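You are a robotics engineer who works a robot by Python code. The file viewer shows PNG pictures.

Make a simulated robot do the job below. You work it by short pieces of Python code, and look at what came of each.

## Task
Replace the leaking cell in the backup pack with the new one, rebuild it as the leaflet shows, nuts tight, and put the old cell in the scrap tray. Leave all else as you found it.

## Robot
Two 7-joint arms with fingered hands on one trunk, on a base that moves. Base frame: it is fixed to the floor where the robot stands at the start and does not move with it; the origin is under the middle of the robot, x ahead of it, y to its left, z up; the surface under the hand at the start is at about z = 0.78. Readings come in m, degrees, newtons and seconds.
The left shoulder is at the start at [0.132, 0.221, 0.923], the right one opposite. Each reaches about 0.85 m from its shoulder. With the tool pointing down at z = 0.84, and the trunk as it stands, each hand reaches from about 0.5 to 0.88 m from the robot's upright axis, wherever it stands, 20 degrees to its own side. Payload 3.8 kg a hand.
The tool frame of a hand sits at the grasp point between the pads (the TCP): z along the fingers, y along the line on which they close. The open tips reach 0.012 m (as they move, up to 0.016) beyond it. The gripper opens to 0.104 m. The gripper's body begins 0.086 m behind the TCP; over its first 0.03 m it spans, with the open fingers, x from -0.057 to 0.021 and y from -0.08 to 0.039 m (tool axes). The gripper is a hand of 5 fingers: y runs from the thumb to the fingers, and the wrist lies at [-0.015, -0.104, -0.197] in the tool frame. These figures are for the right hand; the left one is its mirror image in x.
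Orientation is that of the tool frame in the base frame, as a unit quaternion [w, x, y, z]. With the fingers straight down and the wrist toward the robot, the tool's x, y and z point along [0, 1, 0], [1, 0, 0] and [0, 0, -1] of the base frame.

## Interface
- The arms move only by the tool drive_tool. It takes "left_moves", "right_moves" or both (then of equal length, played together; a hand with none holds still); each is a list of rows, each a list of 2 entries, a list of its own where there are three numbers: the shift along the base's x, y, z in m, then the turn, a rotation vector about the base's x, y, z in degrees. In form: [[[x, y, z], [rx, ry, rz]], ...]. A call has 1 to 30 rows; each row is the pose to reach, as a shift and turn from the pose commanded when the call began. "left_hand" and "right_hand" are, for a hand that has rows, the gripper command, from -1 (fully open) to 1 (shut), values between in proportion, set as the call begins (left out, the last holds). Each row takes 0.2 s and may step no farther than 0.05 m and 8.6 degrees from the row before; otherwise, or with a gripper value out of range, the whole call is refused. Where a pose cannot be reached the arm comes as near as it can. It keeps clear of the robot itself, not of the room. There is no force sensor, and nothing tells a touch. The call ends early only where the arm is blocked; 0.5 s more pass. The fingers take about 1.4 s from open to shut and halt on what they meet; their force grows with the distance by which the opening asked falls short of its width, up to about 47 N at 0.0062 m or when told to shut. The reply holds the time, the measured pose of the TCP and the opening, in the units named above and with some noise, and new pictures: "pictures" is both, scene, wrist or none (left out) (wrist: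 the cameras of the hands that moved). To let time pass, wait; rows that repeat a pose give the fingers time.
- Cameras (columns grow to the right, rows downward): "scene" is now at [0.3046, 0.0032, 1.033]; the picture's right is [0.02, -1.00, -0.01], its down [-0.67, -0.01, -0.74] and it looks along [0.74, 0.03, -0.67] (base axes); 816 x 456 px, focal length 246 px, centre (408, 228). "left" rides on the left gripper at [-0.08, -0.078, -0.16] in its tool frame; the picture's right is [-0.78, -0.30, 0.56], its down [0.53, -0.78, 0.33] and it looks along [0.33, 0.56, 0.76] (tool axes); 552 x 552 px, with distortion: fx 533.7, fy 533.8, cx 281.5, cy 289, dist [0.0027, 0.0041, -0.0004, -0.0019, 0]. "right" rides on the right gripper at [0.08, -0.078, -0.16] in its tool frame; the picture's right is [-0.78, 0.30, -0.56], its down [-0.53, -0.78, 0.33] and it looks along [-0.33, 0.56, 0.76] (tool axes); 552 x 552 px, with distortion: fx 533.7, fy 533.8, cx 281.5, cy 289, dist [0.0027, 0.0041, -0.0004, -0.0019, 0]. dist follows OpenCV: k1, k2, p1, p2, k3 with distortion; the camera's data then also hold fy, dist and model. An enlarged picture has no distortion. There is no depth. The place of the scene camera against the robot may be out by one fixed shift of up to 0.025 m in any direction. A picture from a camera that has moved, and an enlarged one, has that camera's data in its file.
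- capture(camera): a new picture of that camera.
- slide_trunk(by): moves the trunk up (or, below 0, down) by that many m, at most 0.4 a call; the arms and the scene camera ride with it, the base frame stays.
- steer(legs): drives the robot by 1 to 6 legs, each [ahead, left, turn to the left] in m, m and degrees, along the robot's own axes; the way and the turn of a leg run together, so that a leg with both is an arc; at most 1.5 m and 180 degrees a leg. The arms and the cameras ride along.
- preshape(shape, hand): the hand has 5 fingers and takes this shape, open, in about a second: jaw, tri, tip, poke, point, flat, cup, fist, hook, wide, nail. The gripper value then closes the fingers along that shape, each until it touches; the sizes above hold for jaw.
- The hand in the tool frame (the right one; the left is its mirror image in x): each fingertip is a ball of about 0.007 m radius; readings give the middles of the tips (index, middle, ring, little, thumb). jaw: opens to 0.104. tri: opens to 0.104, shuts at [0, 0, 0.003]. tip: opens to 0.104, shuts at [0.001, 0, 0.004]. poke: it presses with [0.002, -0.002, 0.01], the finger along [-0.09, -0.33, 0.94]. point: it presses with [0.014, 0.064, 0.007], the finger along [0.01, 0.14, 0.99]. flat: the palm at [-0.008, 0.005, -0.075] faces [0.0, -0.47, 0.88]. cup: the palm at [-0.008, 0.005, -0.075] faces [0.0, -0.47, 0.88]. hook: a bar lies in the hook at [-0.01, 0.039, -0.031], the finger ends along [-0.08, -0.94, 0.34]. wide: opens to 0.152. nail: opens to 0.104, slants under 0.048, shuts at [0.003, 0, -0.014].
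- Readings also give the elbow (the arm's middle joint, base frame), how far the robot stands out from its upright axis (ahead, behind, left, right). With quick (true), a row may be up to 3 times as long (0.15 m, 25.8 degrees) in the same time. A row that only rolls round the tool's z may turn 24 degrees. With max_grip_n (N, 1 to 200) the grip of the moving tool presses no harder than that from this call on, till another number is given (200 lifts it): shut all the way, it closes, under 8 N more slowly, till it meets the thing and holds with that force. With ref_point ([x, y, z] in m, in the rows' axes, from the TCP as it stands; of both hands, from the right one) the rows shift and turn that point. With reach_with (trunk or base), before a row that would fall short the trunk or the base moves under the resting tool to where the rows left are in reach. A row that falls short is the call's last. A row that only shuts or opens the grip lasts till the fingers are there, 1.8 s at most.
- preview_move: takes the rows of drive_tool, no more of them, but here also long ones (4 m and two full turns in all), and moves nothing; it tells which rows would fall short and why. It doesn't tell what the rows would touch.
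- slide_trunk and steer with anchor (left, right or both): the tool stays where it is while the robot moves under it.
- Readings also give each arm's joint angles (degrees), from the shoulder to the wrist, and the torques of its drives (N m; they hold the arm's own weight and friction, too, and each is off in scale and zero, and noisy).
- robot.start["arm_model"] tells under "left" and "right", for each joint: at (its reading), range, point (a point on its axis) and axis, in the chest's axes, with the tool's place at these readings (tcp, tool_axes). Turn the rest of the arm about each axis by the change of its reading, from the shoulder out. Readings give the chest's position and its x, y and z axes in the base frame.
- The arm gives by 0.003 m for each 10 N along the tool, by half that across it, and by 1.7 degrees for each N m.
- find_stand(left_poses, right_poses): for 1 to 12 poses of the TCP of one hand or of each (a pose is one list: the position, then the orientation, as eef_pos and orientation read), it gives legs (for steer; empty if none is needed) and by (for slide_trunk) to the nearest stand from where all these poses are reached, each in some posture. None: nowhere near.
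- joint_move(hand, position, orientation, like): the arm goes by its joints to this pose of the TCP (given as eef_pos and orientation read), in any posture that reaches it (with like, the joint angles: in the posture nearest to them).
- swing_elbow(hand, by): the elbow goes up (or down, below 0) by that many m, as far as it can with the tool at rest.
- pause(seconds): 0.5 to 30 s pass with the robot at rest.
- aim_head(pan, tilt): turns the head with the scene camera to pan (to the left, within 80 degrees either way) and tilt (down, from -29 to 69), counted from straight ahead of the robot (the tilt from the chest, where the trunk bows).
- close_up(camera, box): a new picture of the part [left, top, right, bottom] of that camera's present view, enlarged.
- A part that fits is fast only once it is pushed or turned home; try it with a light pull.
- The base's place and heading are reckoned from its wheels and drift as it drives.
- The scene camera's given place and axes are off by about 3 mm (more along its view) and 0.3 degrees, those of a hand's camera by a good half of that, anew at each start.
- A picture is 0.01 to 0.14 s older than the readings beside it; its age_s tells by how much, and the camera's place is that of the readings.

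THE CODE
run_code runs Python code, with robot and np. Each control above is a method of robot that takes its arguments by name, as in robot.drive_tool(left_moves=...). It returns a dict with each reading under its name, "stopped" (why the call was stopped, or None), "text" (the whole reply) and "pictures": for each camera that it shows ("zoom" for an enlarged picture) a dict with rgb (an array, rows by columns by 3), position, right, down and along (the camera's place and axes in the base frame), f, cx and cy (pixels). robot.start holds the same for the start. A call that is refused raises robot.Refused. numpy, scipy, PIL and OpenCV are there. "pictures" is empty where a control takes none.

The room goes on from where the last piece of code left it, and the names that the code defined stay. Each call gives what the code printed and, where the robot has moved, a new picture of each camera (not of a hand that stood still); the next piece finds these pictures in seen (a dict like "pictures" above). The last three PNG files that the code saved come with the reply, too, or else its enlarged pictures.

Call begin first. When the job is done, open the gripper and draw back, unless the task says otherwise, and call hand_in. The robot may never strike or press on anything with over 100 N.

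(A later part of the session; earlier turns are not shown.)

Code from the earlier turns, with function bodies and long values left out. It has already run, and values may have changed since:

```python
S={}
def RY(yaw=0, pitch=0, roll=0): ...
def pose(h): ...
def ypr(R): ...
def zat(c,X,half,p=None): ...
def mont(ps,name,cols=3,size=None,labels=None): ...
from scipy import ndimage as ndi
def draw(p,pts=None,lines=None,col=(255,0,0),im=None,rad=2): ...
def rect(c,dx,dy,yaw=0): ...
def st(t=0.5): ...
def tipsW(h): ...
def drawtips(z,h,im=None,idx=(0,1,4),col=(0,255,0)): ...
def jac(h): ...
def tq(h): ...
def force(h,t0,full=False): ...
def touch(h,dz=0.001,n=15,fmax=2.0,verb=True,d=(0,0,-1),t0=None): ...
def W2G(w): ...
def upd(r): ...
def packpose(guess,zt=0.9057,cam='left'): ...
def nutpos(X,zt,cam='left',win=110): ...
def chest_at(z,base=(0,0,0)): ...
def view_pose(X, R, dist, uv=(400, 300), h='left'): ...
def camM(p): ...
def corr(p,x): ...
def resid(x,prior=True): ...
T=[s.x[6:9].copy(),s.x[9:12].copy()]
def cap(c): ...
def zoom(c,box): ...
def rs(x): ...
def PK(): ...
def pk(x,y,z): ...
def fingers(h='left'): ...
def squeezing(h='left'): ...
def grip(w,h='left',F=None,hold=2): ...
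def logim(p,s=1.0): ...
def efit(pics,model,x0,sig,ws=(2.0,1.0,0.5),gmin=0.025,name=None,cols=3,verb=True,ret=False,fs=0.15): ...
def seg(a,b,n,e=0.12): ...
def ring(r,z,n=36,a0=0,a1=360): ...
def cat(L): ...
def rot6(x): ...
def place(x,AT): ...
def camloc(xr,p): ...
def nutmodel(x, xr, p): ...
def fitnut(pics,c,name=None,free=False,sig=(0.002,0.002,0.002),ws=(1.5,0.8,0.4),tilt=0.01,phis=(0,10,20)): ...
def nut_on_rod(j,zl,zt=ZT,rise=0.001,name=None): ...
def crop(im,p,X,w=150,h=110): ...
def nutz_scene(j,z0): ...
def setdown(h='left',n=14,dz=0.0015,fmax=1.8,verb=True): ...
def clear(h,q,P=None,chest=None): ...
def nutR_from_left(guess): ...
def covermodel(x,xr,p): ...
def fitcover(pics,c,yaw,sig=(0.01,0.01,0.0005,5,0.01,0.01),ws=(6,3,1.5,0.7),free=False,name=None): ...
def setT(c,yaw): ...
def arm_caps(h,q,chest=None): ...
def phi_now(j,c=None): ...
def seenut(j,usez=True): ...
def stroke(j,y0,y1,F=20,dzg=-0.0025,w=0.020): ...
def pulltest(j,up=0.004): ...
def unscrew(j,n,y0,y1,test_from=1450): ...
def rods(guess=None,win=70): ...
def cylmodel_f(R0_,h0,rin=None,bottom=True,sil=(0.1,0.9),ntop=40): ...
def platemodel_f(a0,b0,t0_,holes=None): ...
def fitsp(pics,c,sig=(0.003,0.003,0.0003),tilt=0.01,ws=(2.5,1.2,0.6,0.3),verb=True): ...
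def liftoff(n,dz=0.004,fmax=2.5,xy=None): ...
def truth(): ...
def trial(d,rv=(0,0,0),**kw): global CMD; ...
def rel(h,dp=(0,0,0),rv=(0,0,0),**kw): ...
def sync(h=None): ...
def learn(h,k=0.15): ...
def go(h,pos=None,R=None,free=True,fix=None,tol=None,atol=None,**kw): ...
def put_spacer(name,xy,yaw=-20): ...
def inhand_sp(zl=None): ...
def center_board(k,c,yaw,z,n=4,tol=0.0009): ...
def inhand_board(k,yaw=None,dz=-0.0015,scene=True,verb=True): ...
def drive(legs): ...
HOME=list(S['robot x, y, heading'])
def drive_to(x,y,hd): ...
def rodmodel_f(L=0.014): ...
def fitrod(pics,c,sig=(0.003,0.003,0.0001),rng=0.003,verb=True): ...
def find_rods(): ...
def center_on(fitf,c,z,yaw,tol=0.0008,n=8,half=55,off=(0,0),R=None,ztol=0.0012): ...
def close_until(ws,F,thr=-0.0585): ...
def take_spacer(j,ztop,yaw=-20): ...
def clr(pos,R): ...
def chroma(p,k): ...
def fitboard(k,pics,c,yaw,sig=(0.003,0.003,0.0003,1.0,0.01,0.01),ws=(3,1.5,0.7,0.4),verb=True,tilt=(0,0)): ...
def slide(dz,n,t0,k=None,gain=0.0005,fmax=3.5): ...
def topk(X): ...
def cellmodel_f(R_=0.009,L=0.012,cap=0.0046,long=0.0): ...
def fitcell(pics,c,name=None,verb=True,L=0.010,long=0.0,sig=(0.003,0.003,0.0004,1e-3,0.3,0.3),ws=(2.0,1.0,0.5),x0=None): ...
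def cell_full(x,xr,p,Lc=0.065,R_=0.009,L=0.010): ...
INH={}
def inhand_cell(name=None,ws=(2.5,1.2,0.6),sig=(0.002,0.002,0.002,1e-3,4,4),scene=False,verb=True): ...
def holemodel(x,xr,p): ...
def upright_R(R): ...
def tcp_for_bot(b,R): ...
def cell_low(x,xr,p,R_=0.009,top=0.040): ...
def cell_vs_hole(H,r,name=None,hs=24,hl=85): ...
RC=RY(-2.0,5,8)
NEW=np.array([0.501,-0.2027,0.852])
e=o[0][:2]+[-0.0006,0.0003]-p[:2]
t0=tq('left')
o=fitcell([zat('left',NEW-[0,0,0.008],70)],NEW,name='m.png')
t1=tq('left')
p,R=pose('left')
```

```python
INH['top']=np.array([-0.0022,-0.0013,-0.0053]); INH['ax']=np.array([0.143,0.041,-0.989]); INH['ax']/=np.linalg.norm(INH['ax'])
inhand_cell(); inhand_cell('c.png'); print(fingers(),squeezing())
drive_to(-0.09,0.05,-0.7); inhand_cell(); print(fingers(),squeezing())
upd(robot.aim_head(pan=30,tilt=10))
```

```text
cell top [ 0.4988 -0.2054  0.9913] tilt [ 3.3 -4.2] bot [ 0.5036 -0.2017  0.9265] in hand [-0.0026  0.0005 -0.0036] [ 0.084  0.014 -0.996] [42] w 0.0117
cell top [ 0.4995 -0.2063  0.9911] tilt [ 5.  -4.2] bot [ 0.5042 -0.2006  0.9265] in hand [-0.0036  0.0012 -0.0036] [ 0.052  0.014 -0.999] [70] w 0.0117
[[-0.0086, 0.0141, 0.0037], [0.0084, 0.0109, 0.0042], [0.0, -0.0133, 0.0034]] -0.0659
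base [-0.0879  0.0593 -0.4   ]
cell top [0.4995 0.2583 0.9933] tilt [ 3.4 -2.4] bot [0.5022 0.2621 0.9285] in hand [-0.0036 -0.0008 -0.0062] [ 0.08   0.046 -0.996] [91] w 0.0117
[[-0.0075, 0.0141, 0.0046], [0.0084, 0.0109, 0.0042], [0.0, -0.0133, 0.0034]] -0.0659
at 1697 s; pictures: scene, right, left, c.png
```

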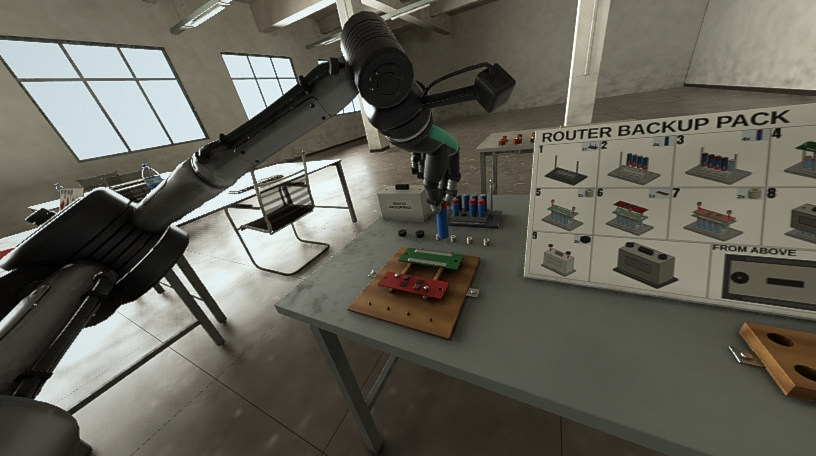

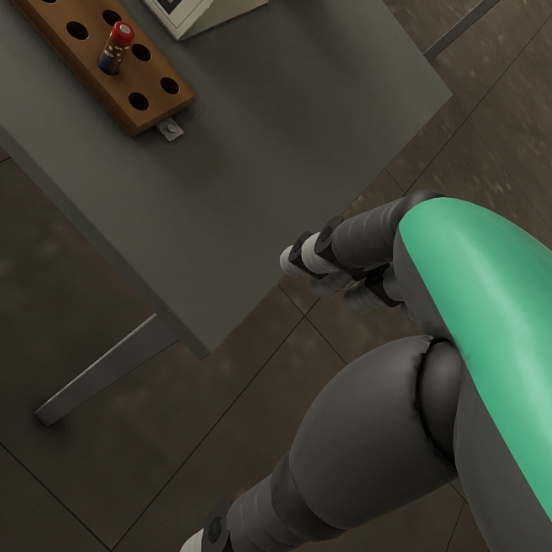

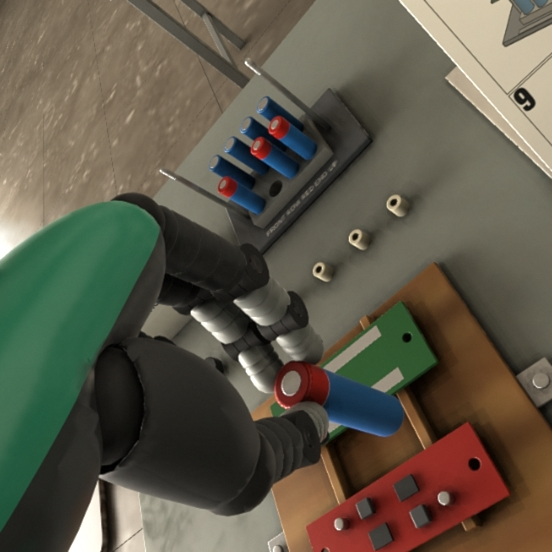

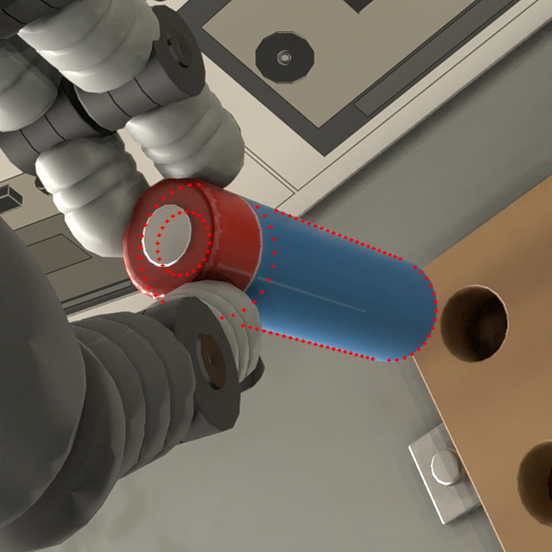

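```python
rel('left',[0.03,0.07,0],step=0.007)
drive_to(*HOME); inhand_cell(); print(fingers(),squeezing())
Ru=upright_R(pose('left')[1]); print(ypr(Ru))
SOCK=np.array([0.8345,0.3328,0.803])
tgt=tcp_for_bot(SOCK+[0,0,0.125],Ru); print(tgt)
go('left',tgt,Ru,step=0.007); inhand_cell('c.png')
zl=zat('left',SOCK,60); zs=zat('scene',SOCK,22)
for z_ in (zl,zs): x,ims,inl=efit([z_],holemodel,np.r_[SOCK,0.0096],(0.005,0.005,0.0002,0.0003),ws=(5,2.5,1.2,0.6),ret=True); z_['ov']=ims[0]
mont([zl['ov'],zs['ov']],'m.png',cols=2)
```

```text
base [ 0.1531  0.0506 -0.6   ]
cell top [0.7754 0.3168 0.9934] tilt [ 2.1 -0.7] bot [0.7762 0.3192 0.9284] in hand [-0.0021  0.0001 -0.0074] [ 0.103  0.074 -0.992] [91] w 0.013
[[-0.0088, 0.014, 0.0044], [0.0087, 0.0123, 0.0038], [-0.0012, -0.0126, 0.003]] -0.0659
[-2.0454  4.2468  5.9297]
[0.8351 0.3356 0.9859]
cell top [0.8339 0.3353 0.9948] tilt [-1.7  0.7] bot [0.8332 0.3334 0.9299] in hand [-0.0007 -0.0006 -0.0056] [ 0.133  0.088 -0.987] [68] w 0.011
fit [0.8284 0.3364 0.803  0.0096] inliers [40] of [40]
fit [0.8334 0.3335 0.803  0.01  ] inliers [8] of [40]
at 1707 s; pictures: scene, right, left, c.png, m.png
```

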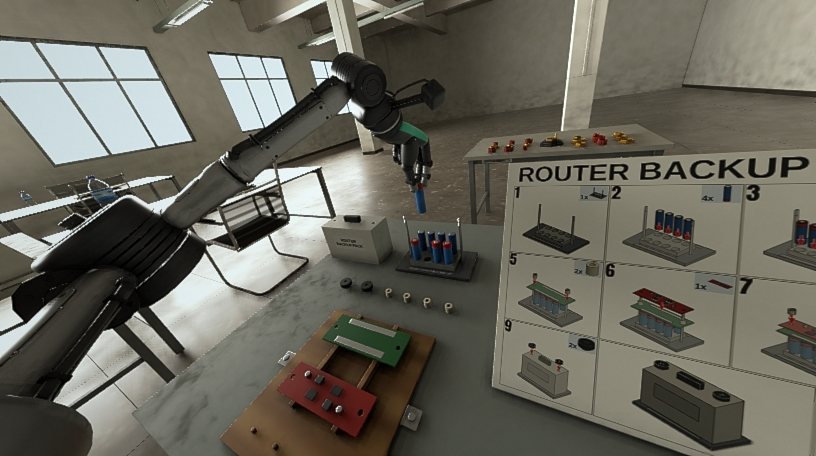

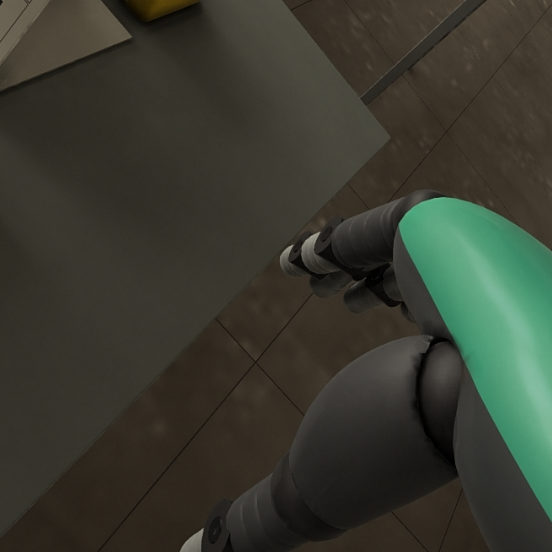

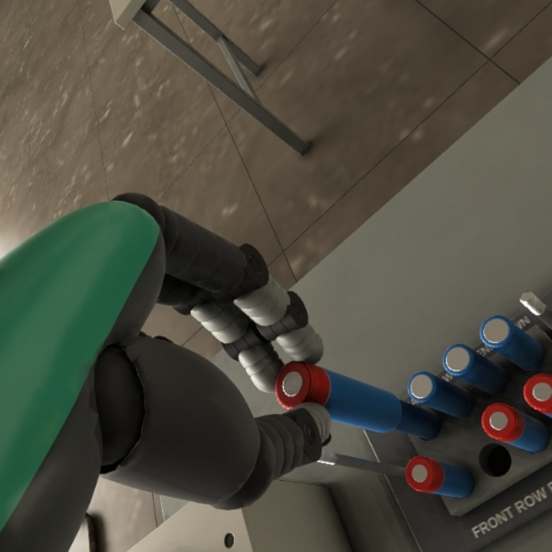

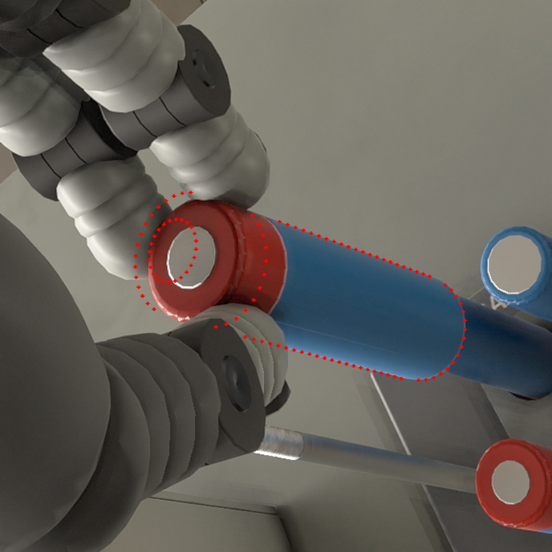

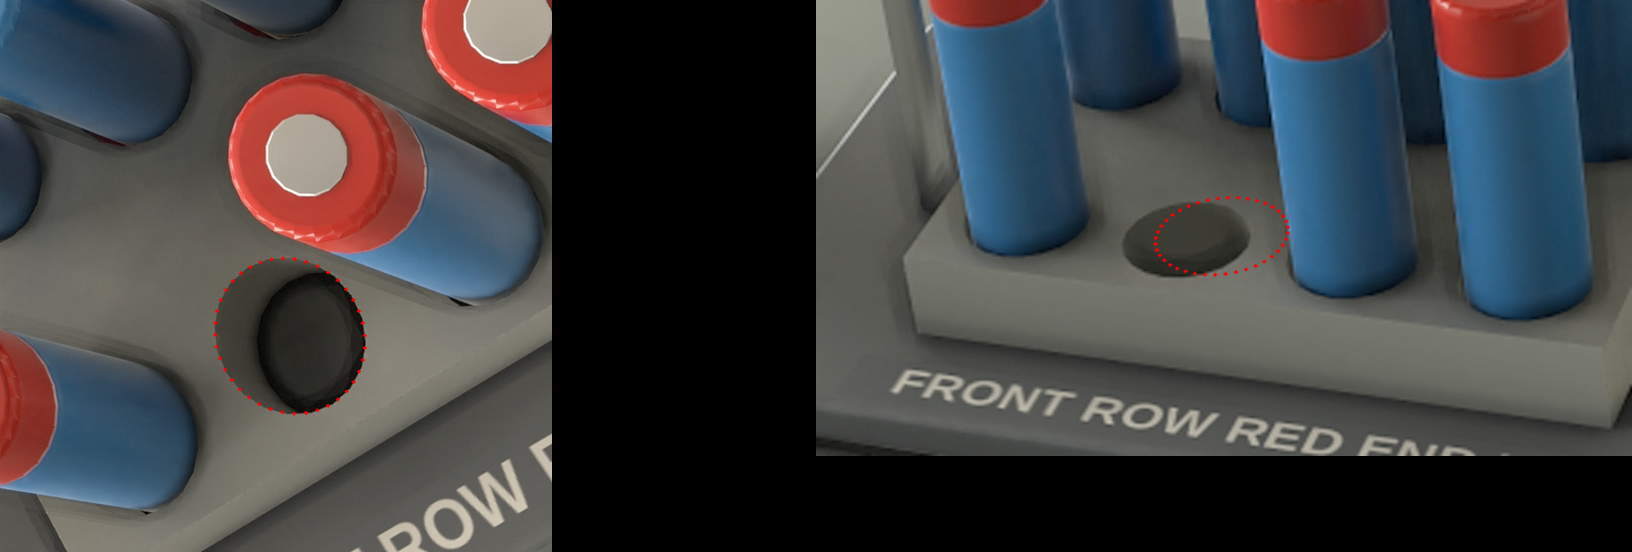

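```python
def inhand_cell(name=None,ws=(2.0,1.0,0.5),sig=(0.002,0.002,0.002,1e-3,4,4),verb=True):
    st(); p,R=pose('left'); top=p+R.apply(INH['top']); ax=R.apply(INH['ax'])
    pic=zat('left',top-ax*0.025,110); best=None
    starts=[(INH['top'],INH['ax'])]+[(np.array([tx,-0.0005,tz]),np.array([ax_,0.05,-1])/np.linalg.norm([ax_,0.05,-1])) for tx in(-0.003,-0.001) for tz in(-0.006,-0.004) for ax_ in(0.06,0.12)]
    for tp,a_ in starts:
        top=p+R.apply(tp); ax=R.apply(a_); x0=np.r_[top,0,np.degrees(np.arctan2(-ax[1],ax[2])),np.degrees(np.arcsin(ax[0]))]
        o=efit([pic],cell_full,x0,sig,ws=ws,verb=False,ret=True)
        if best is None or o[2][0]>best[2][0]: best=o
        if o[2][0]>=93: break
    x,ims,inl=best
    if name: mont(ims,name)
    ax=rot6(x).apply([0,0,1]); INH['top']=R.inv().apply(x[:3]-p); INH['ax']=R.inv().apply(ax); INH['bot']=x[:3]-ax*0.065; INH['x']=x
    if verb: print('cell top',x[:3].round(4),'tilt',x[4:].round(1),'bot',INH['bot'].round(4),'in hand',INH['top'].round(4),INH['ax'].round(3),inl,'w',S['left_width'])
    return x
SOCK=np.array([0.8284,0.3364,0.803])
inhand_cell('c.png'); print(fingers())
zl=zat('left',SOCK,60); zs=zat('scene',SOCK,22)
for z_ in (zl,zs): x,ims,inl=efit([z_],holemodel,np.r_[SOCK,0.0096],(0.005,0.005,0.0002,0.0001),ws=(2.5,1.2,0.6),ret=True); z_['ov']=ims[0]
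mont([zl['ov'],zs['ov']],'m.png',cols=2)
```

```text
cell top [0.8324 0.3338 0.9931] tilt [ 0.3 -1.6] bot [0.8342 0.3342 0.9282] in hand [-0.0025 -0.0022 -0.0042] [ 0.098  0.051 -0.994] [94] w 0.011
[[-0.0088, 0.014, 0.0044], [0.0087, 0.0123, 0.0038], [0.0007, -0.0127, 0.0037]]
fit [0.8285 0.3364 0.803  0.0096] inliers [40] of [40]
fit [0.8311 0.3384 0.803  0.0096] inliers [40] of [40]
at 1708 s; pictures: scene, c.png, m.png
```

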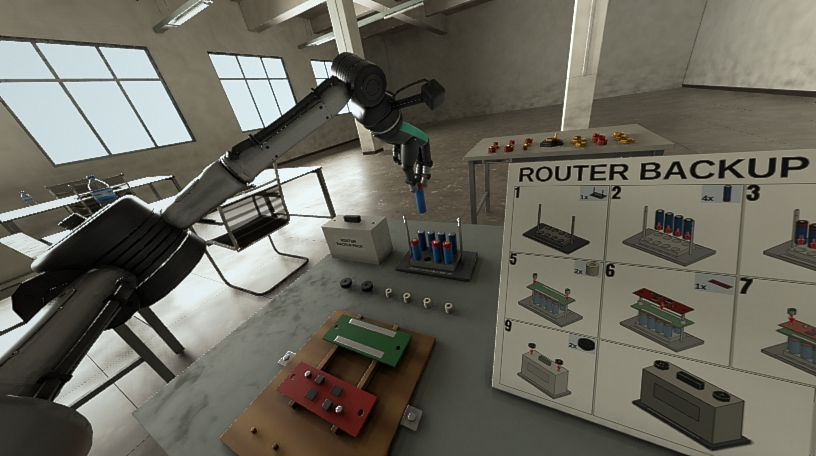

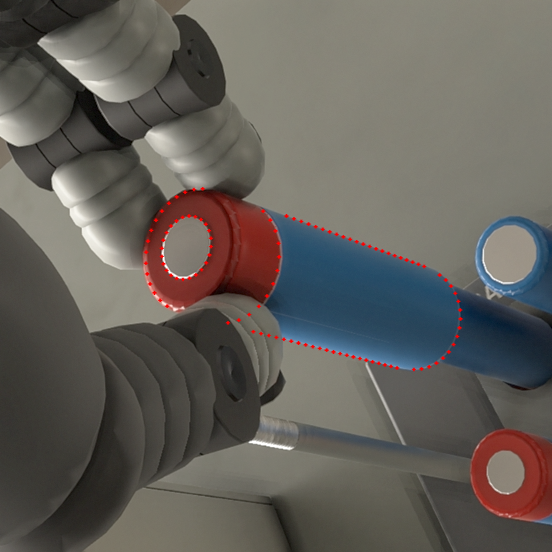

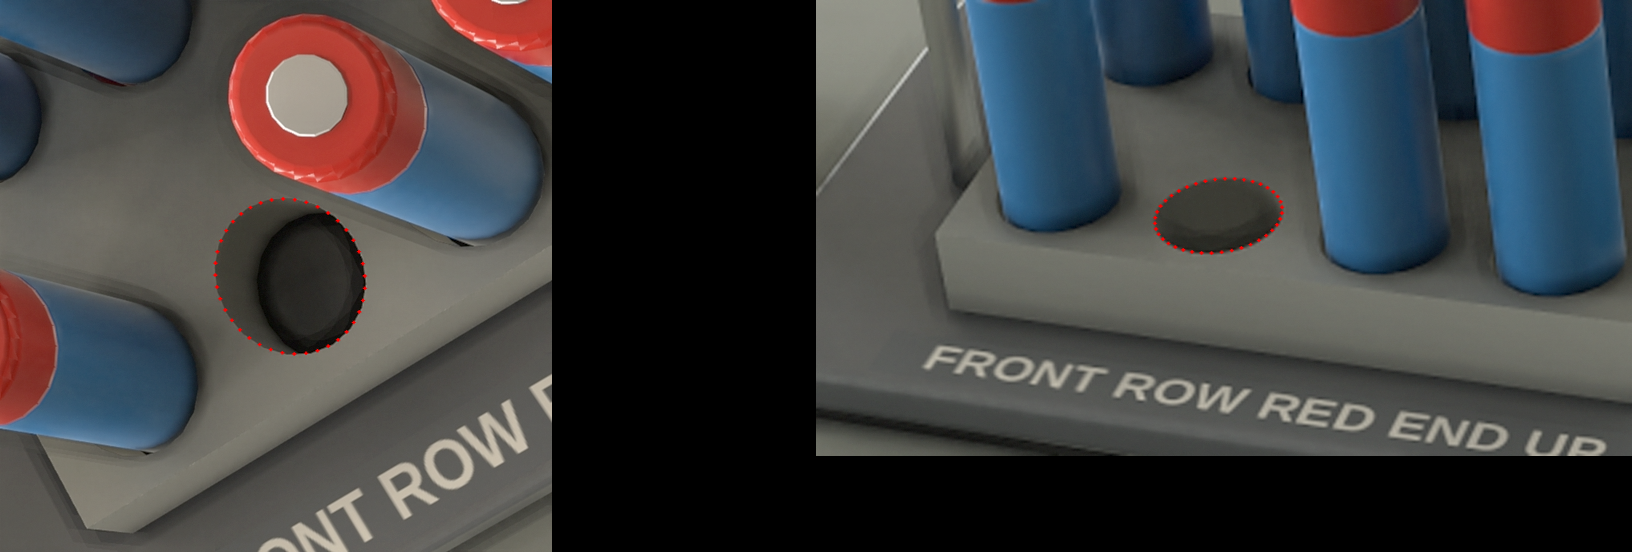

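```python
Ru=RY(-2.0,3.3,5.8)
go('left',tcp_for_bot(SOCK+[0,0,0.068],Ru),Ru,step=0.007); inhand_cell()
e=SOCK[:2]-INH['bot'][:2]; print(e)
st(); t1=tq('left')
rel('left',[e[0]*0.7,e[1]*0.7,-0.015],step=0.005); print(force('left',t1).round(1))
rel('left',[0,0,-0.022],step=0.005); print(force('left',t1).round(1)); inhand_cell()
rel('left',[0,0,-0.021],step=0.005); print(force('left',t1).round(1)); inhand_cell()
e,x=cell_vs_hole(SOCK,0.0096,'m.png')
```

```text
cell top [0.8279 0.3339 0.9393] tilt [ 0.6 -0.9] bot [0.8289 0.3345 0.8743] in hand [-0.0041 -0.0007 -0.0063] [ 0.092  0.043 -0.995] [96] w 0.011
[-0.0005  0.0019]
[ 0.4 -0.  -0.4]
[ 0.1  0.1 -0.6]
cell top [0.8291 0.3375 0.9017] tilt [ 0.6 -0.9] bot [0.8301 0.3382 0.8367] in hand [-0.0026 -0.0003 -0.0068] [ 0.092  0.043 -0.995] [95] w 0.011
[ 0.3 -0.  -0.7]
cell top [0.829  0.337  0.8821] tilt [ 0.5 -0.9] bot [0.8301 0.3376 0.8171] in hand [-0.0025 -0.0017 -0.0071] [ 0.094  0.042 -0.995] [99] w 0.011
hole shifts [[-1.0, 0.8, 7], [2.8, 2.0, 29]] bottom-hole mm [6.3 4.5 5.4] tilt [ 2.9 -3. ] [37, 25] w 0.011 -0.0659
at 1716 s; pictures: scene, left, m.png
```

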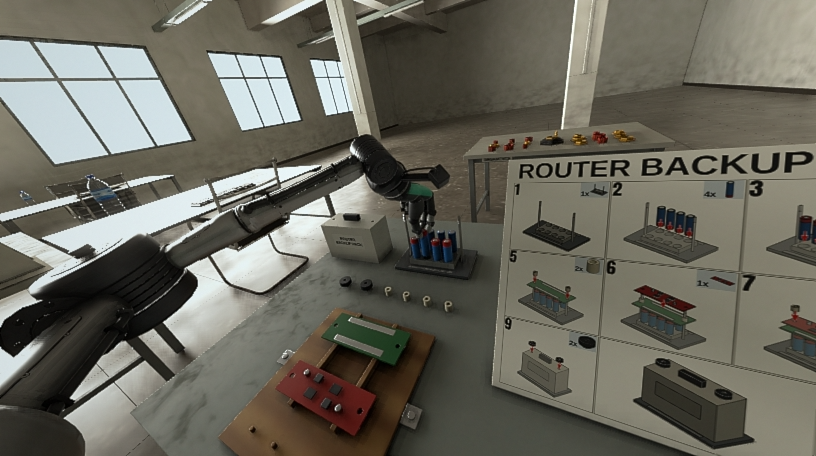

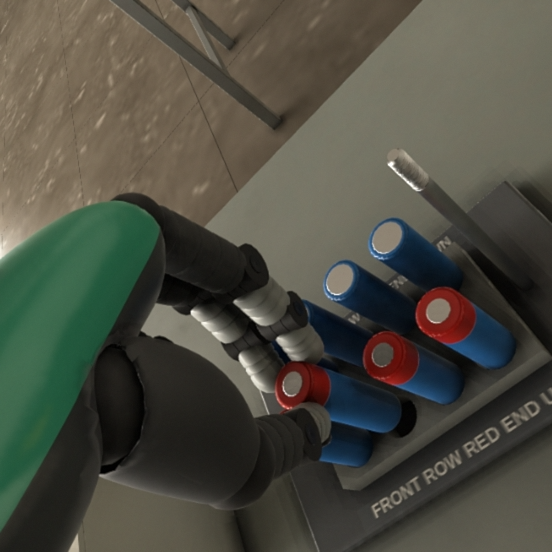

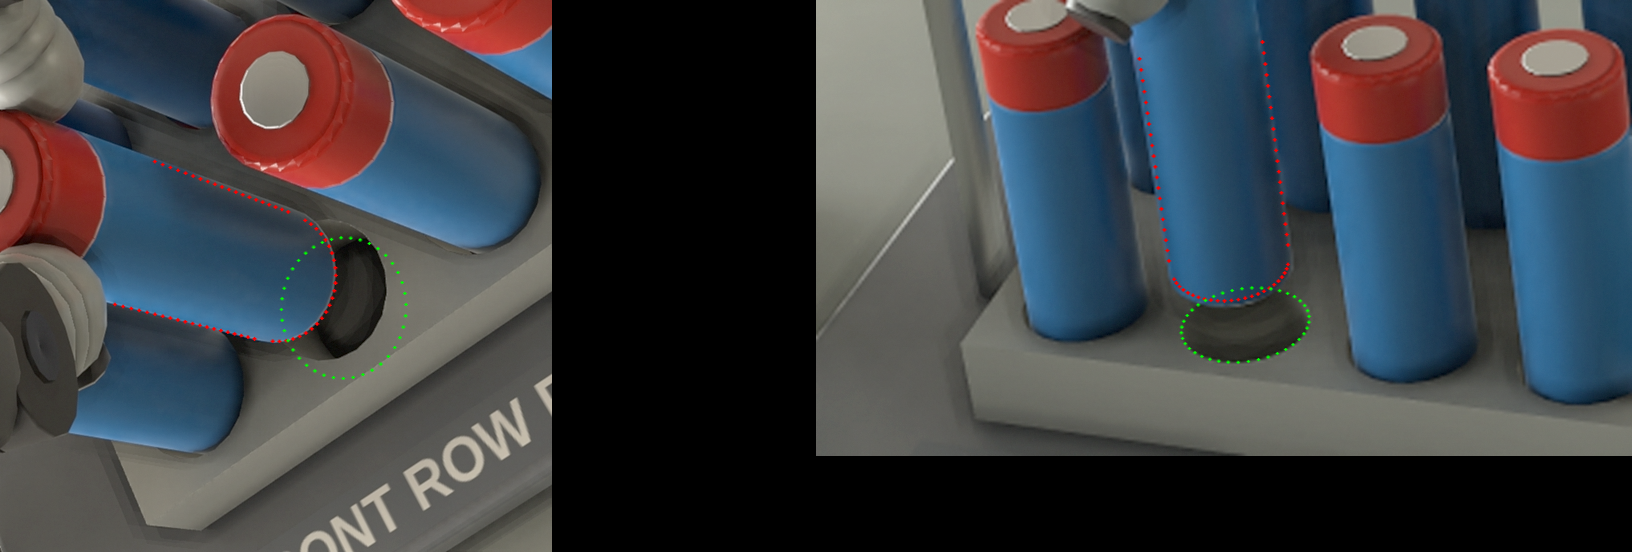

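```python
def bluemask(p,d=5):
    I=np.asarray(p['rgb']).astype(float); m=(I[...,2]>1.35*I[...,0]+4)
    return ndi.binary_dilation(ndi.binary_opening(m,iterations=1),iterations=d)
def cell_vs_hole(H,r,name=None,hs=24,hl=85):
    st(); p,R=pose('left'); b=p+R.apply(INH['top']-INH['ax']*0.065); ax=R.apply(INH['ax'])
    pics=[zat('left',H+[0,0,0.018],hl),zat('scene',H+[0,0,0.02],hs)]; hi=[]
    for z_ in pics:
        z_['mask']=bluemask(z_); best=None
        for d in [(0,0),(0.002,0),(-0.002,0),(0,0.002),(0,-0.002)]:
            o=efit([z_],holemodel,np.r_[H[:2]+d,H[2],r],(0.003,0.003,1e-5,1e-5),ret=True,verb=False,ws=(2.0,1.0,0.5))
            if best is None or o[2][0]>best[2][0]: best=o
        x,_,inl=best; hi.append(((x[:2]-H[:2])*1000).round(1).tolist()+inl); z_['position']=np.array(z_['position'])-(x[:3]-H); del z_['mask']
    best=None
    for d in [(0,0,0),(0.002,0,0),(-0.002,0,0),(0,0.002,0),(0,-0.002,0),(0,0,-0.002),(0,0,0.002)]:
        x0=np.r_[b+d,0,np.degrees(np.arctan2(-ax[1],ax[2])),np.degrees(np.arcsin(ax[0]))]
        o=efit(pics,cell_low,x0,(0.003,0.003,0.003,1e-3,1.5,1.5),ws=(2,1.0,0.5),ret=True,verb=False)
        if best is None or sum(o[2])>sum(best[2]): best=o
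    x,ims,inl=best
    if name: mont([draw(z_,ring(r,0,40)[0]+H,im=im,col=(0,255,0),rad=1) for z_,im in zip(pics,ims)],name,cols=2)
    print('hole shifts',hi,'bottom-hole mm',((x[:3]-H)*1000).round(1),'tilt',x[4:].round(1),inl,'w',S['left_width'],squeezing())
    return x[:3]-H,x
SOCK=np.array([0.8310,0.3372,0.803])
e,x=cell_vs_hole(SOCK,0.0096,'m.png')
```

```text
hole shifts [[-0.0, 1.5, 24], [0.2, 1.2, 28]] bottom-hole mm [1.8 2.  7.3] tilt [ 0.7 -1.2] [41, 61] w 0.011 -0.0659
at 1717 s; pictures: scene, m.png
```

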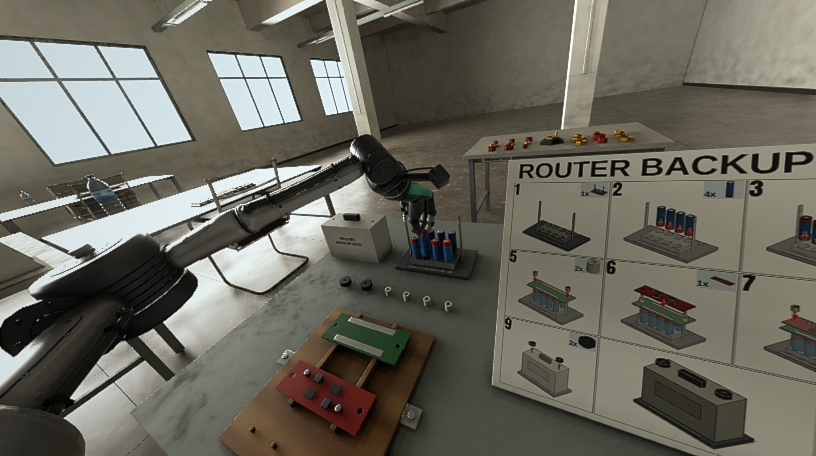

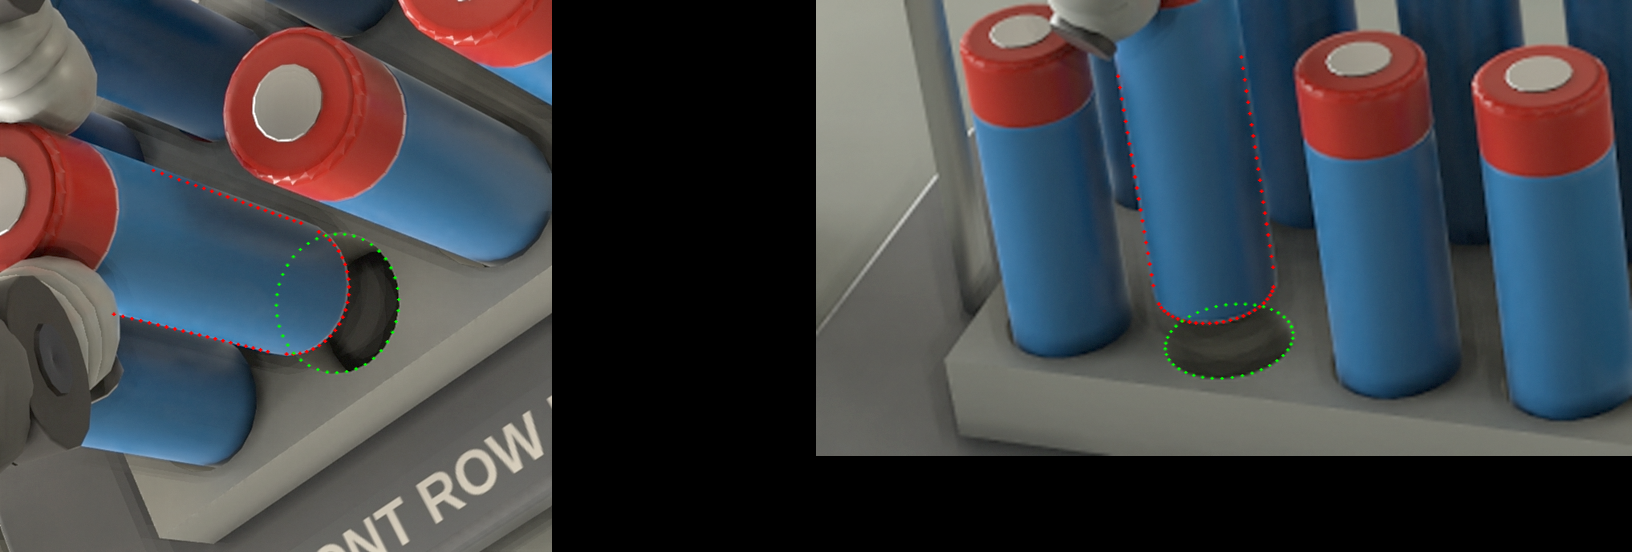

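```python
SOCK=np.array([0.8311,0.3385,0.803])
INH['top']=INH['top']+pose('left')[1].inv().apply(x[:3]+[0,0.0013,0]-INH['bot'])
st(); t1=tq('left')
for i in range(7):
    dz=-(e[2]-0.002)
    rel('left',[-e[0]*0.7,-e[1]*0.7,dz*0.8],step=0.004,hold=1)
    e,x=cell_vs_hole(SOCK,0.0096,'m.png'); print('    ',S['left_eef_pos'],force('left',t1).round(1))
    if np.linalg.norm(e[:2])<0.0006 and e[2]<0.0035: break
```

```text
hole shifts [[-0.1, -0.1, 22], [0.2, -0.3, 20]] bottom-hole mm [0.  0.7 2.2] tilt [ 0.7 -1.2] [41, 63] w 0.011 -0.0659
     [0.8282, 0.3384, 0.8706] [ 0.2 -0.1 -0.3]
hole shifts [[-0.8, -0.1, 20], [0.1, -0.3, 22]] bottom-hole mm [0.1 0.3 1.6] tilt [ 1.  -1.4] [40, 63] w 0.011 -0.0659
     [0.8282, 0.3379, 0.8699] [-0. -0. -0.]
at 1720 s; pictures: scene, left, m.png
```

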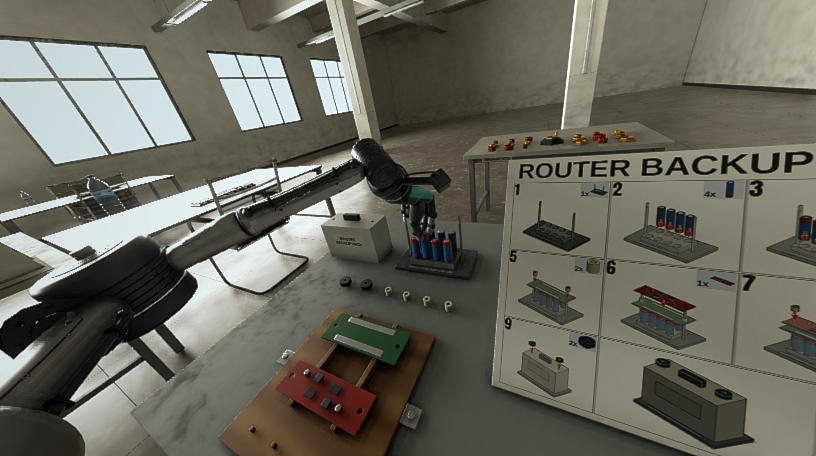

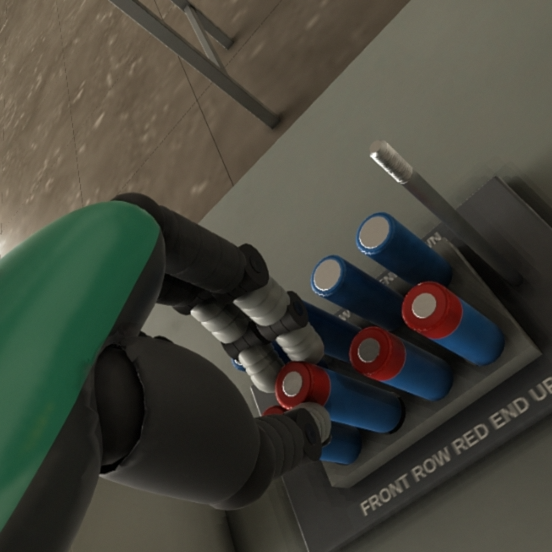

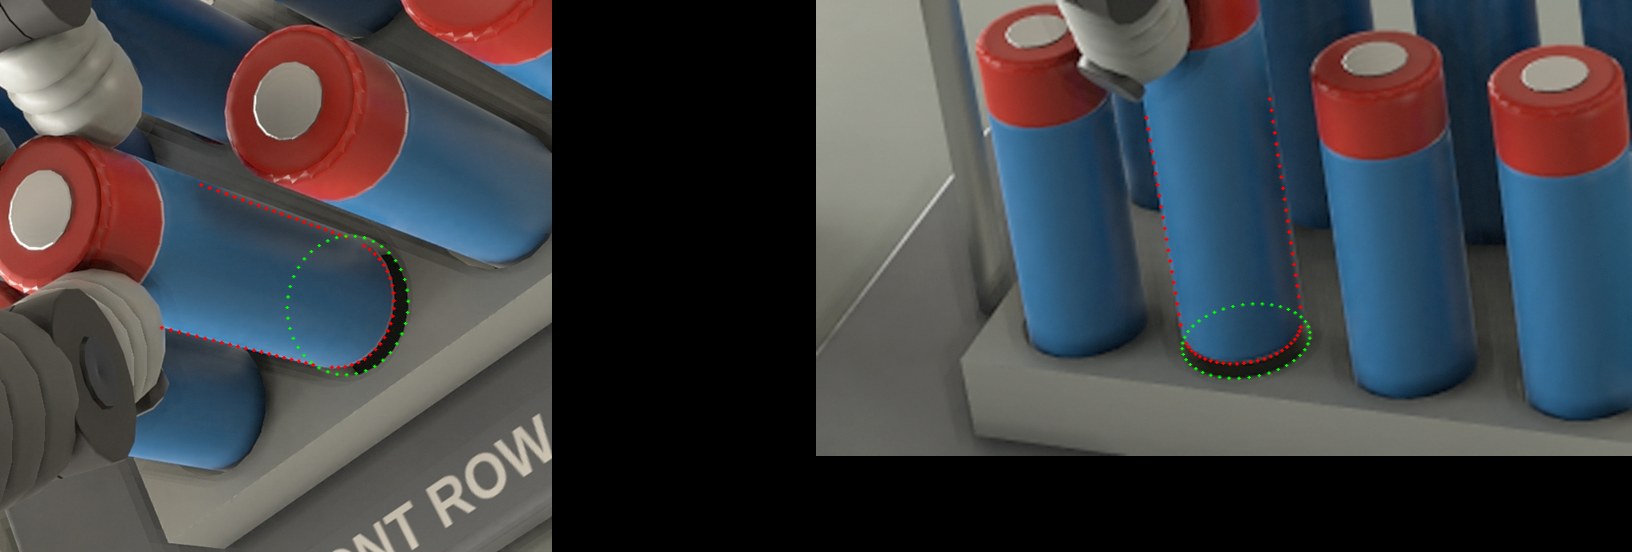

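```python
st(); t1=tq('left')
for i in range(5):
    rel('left',[0,0,-0.0018],step=0.004,hold=1); F=force('left',t1); print(S['left_eef_pos'],S['left_width'],F.round(1))
    if np.linalg.norm(F)>1.6: break
mont([zat('left',SOCK+[0,0,0.025],100),zat('scene',SOCK+[0,0,0.03],30)],'m2.png',cols=2)
```

```text
[0.8293, 0.337, 0.8686] 0.011 [ 0.5 -0.  -0.4]
[0.8289, 0.3377, 0.8675] 0.011 [-0.8  0.1  0.4]
[0.8292, 0.3364, 0.8651] 0.011 [-0.5  0.   0.2]
[0.8288, 0.3362, 0.8637] 0.011 [-0.4  0.1  0.1]
[0.8296, 0.3375, 0.8617] 0.011 [ 0.1 -0.1 -0.1]
at 1723 s; pictures: scene, left, m2.png
```

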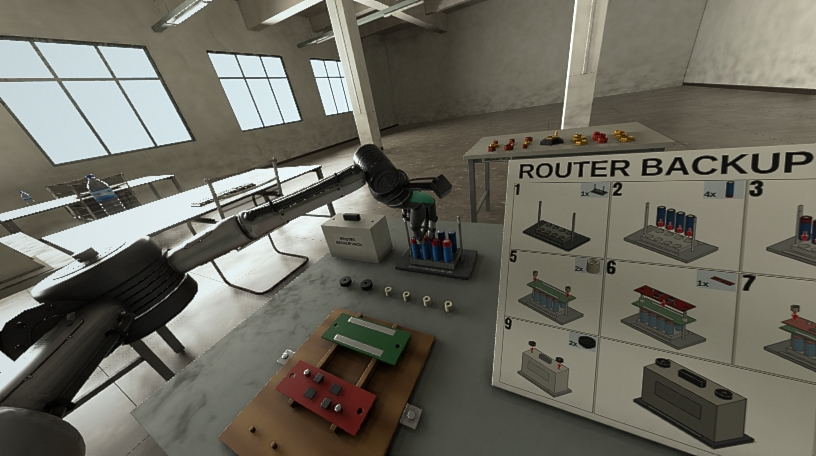

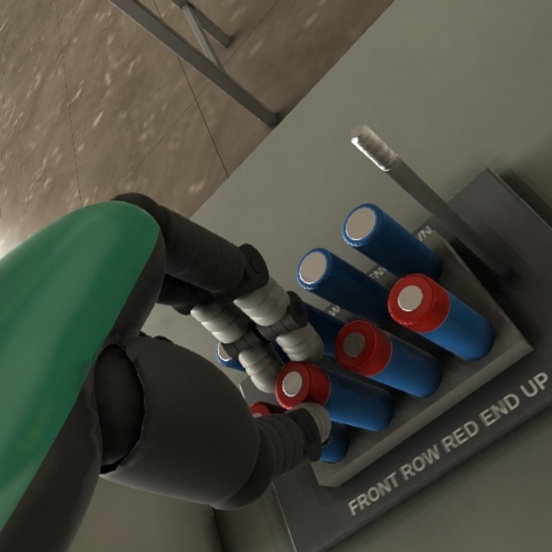

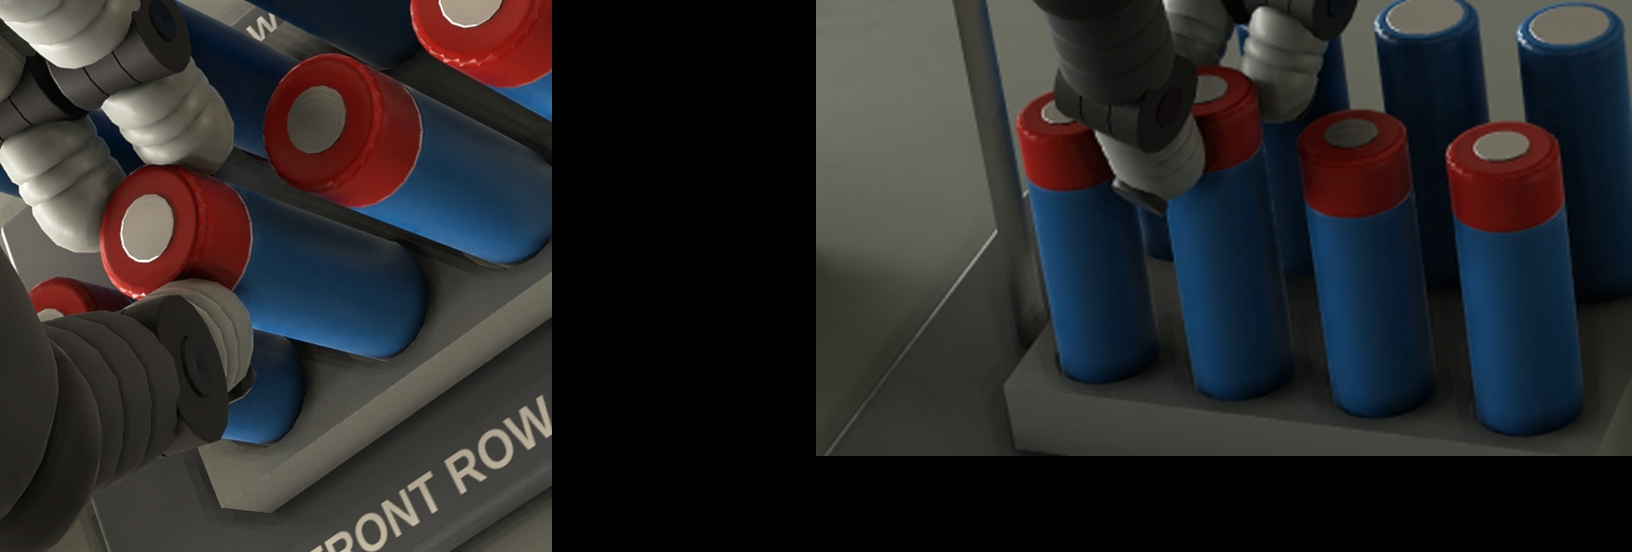

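```python
print(setdown(n=8,dz=0.0016,fmax=1.6)); print(pose('left')[0])
grip(0.0175,F=8); st(); print(S['left_width'],fingers(),force('left',t1).round(1))
for i in range(3): rel('left',[0,0,0.005],step=0.004); print(S['left_eef_pos'],force('left',t1).round(1))
rel('left',[0,0,0.035],step=0.008); st()
CP=np.array([0.831,0.3385,0.857])
mont([zat('left',CP-[0,0,0.02],150),zat('scene',CP-[0,0.013,0.015],34)],'m2.png',cols=2)
```

```text
[0.829, 0.3372, 0.8592] [-0.5  0.2  0.2]
    [0.8285, 0.3393, 0.8586] [-0.   0.1 -0.1]
    [0.8282, 0.3388, 0.8575] [-0.5  0.2  0.1]
    [0.8281, 0.3391, 0.8554] [-0.5  0.1  0.1]
    [0.8275, 0.3389, 0.8549] [0.1 0.1 2.5]
True
[0.8275 0.3389 0.8549]
0.0165 [[-0.0088, 0.0156, 0.0049], [0.0095, 0.0159, 0.0037], [0.0002, -0.016, 0.0032]] [ 0.2 -0.1  0.3]
[0.8282, 0.3378, 0.857] [ 1.  -0.2 -0.3]
[0.8292, 0.3396, 0.8613] [ 1.2 -0.2 -0.7]
[0.8287, 0.3383, 0.8683] [ 0.7 -0.1 -0.2]
at 1733 s; pictures: scene, left, m2.png
```

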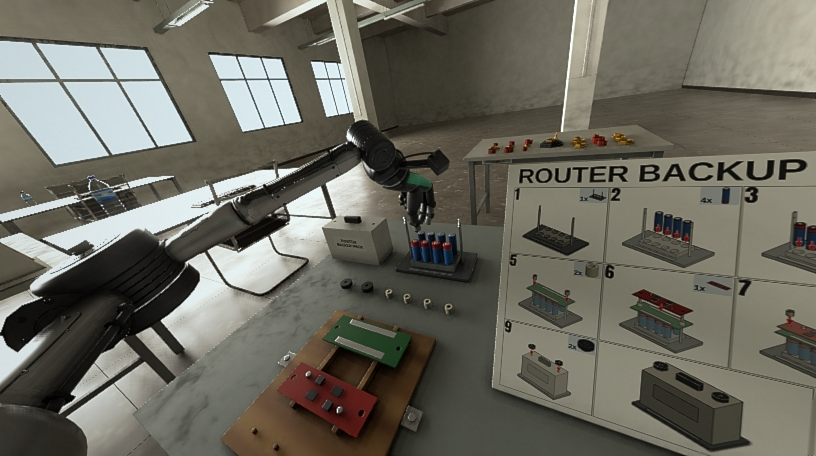

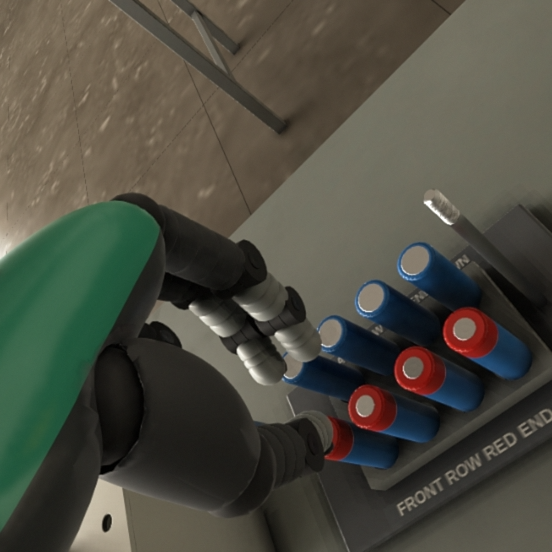

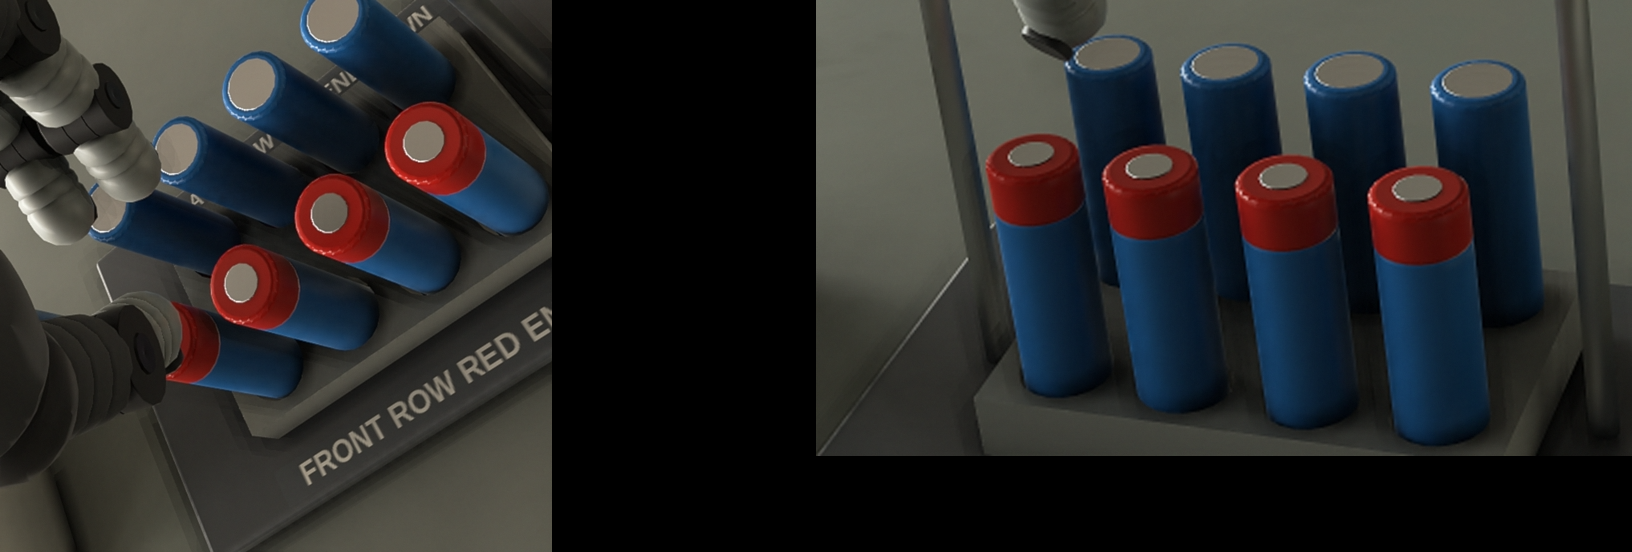

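```python
go('left',[0.83,0.345,0.97],RC,step=0.01); go('left',[0.83,0.35,0.97],RY(-15))
T0_old=[t.copy() for t in T]
D=np.array([-0.0038,0.0055,0])
for j in (0,1): T[j]=T[j]+D
ims=find_rods(); print([(T[j]-T0_old[j]).round(4) for j in (0,1)])
mont(ims,'m.png',cols=2)
```

```text
rod [0.8447 0.3946 0.9073] [11]
Traceback (most recent call last):
  File "code135", line 5, in <module>
    ims=find_rods(); print([(T[j]-T0_old[j]).round(4) for j in (0,1)])
  File "code90", line 21, in find_rods
    zl=zat('left',T[j]-[0,0,0.004],46); o=fitrod([zl],T[j]); assert o[2][0]>=36; T[j][:2]=o[0][:2]; ims.append(o[1][0])
                                                                    ^^^^^^^^^^^
AssertionError
at 1737 s; pictures: scene, left, 2751_zoom.png
```

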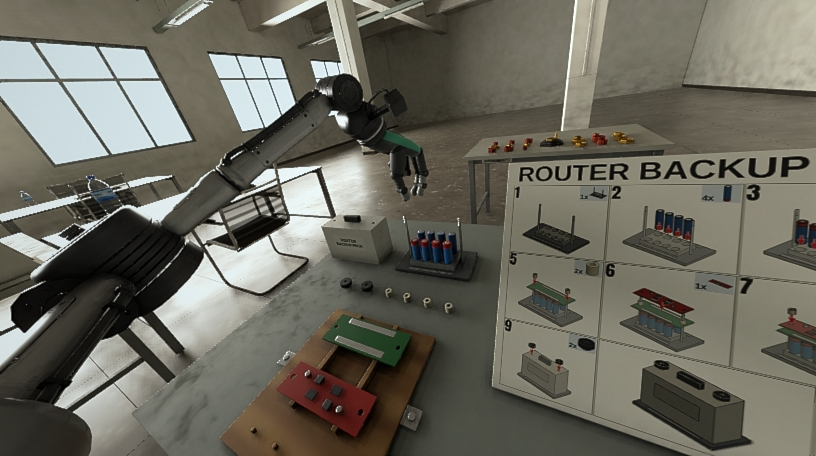

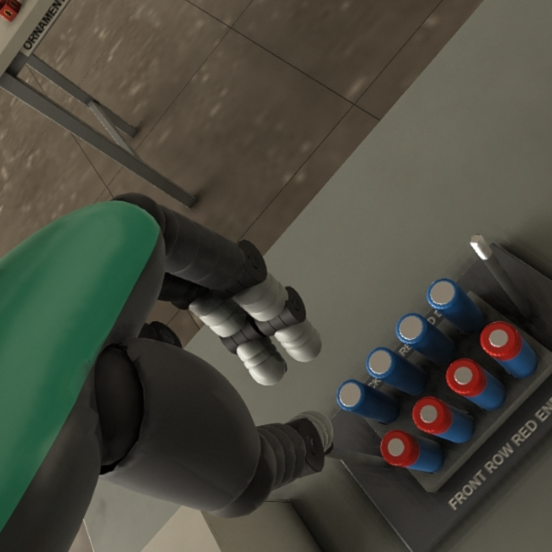

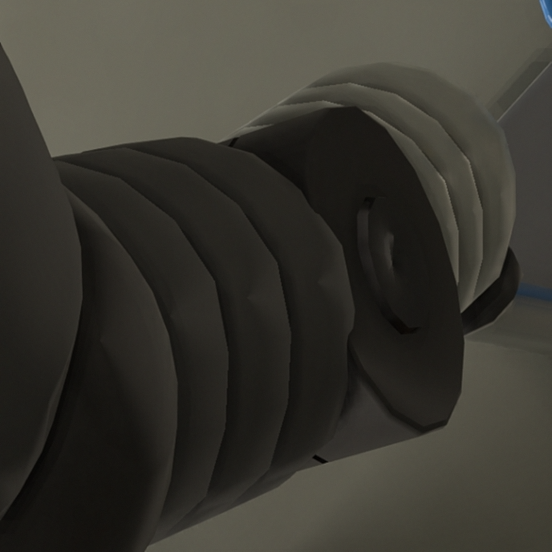

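```python
grip(0.074,F=6); st()
ims=find_rods(); print([(T[j]-T0_old[j]).round(4) for j in (0,1)])
zs=[zat('scene',T[j]-[0,0,0.004],10) for j in (0,1)]
mont(ims+zs,'m.png',cols=2)
```

```text
rod [0.8471 0.3907 0.9073] [43]
rod [0.8554 0.2607 0.9073] [46]
len 0.1302 (array([0.8512, 0.3257, 0.9073]), np.float64(3.6818876707781927))
[array([-0.0043,  0.0044,  0.    ]), array([-0.0038,  0.0045,  0.    ])]
at 1739 s; pictures: scene, left, m.png
```

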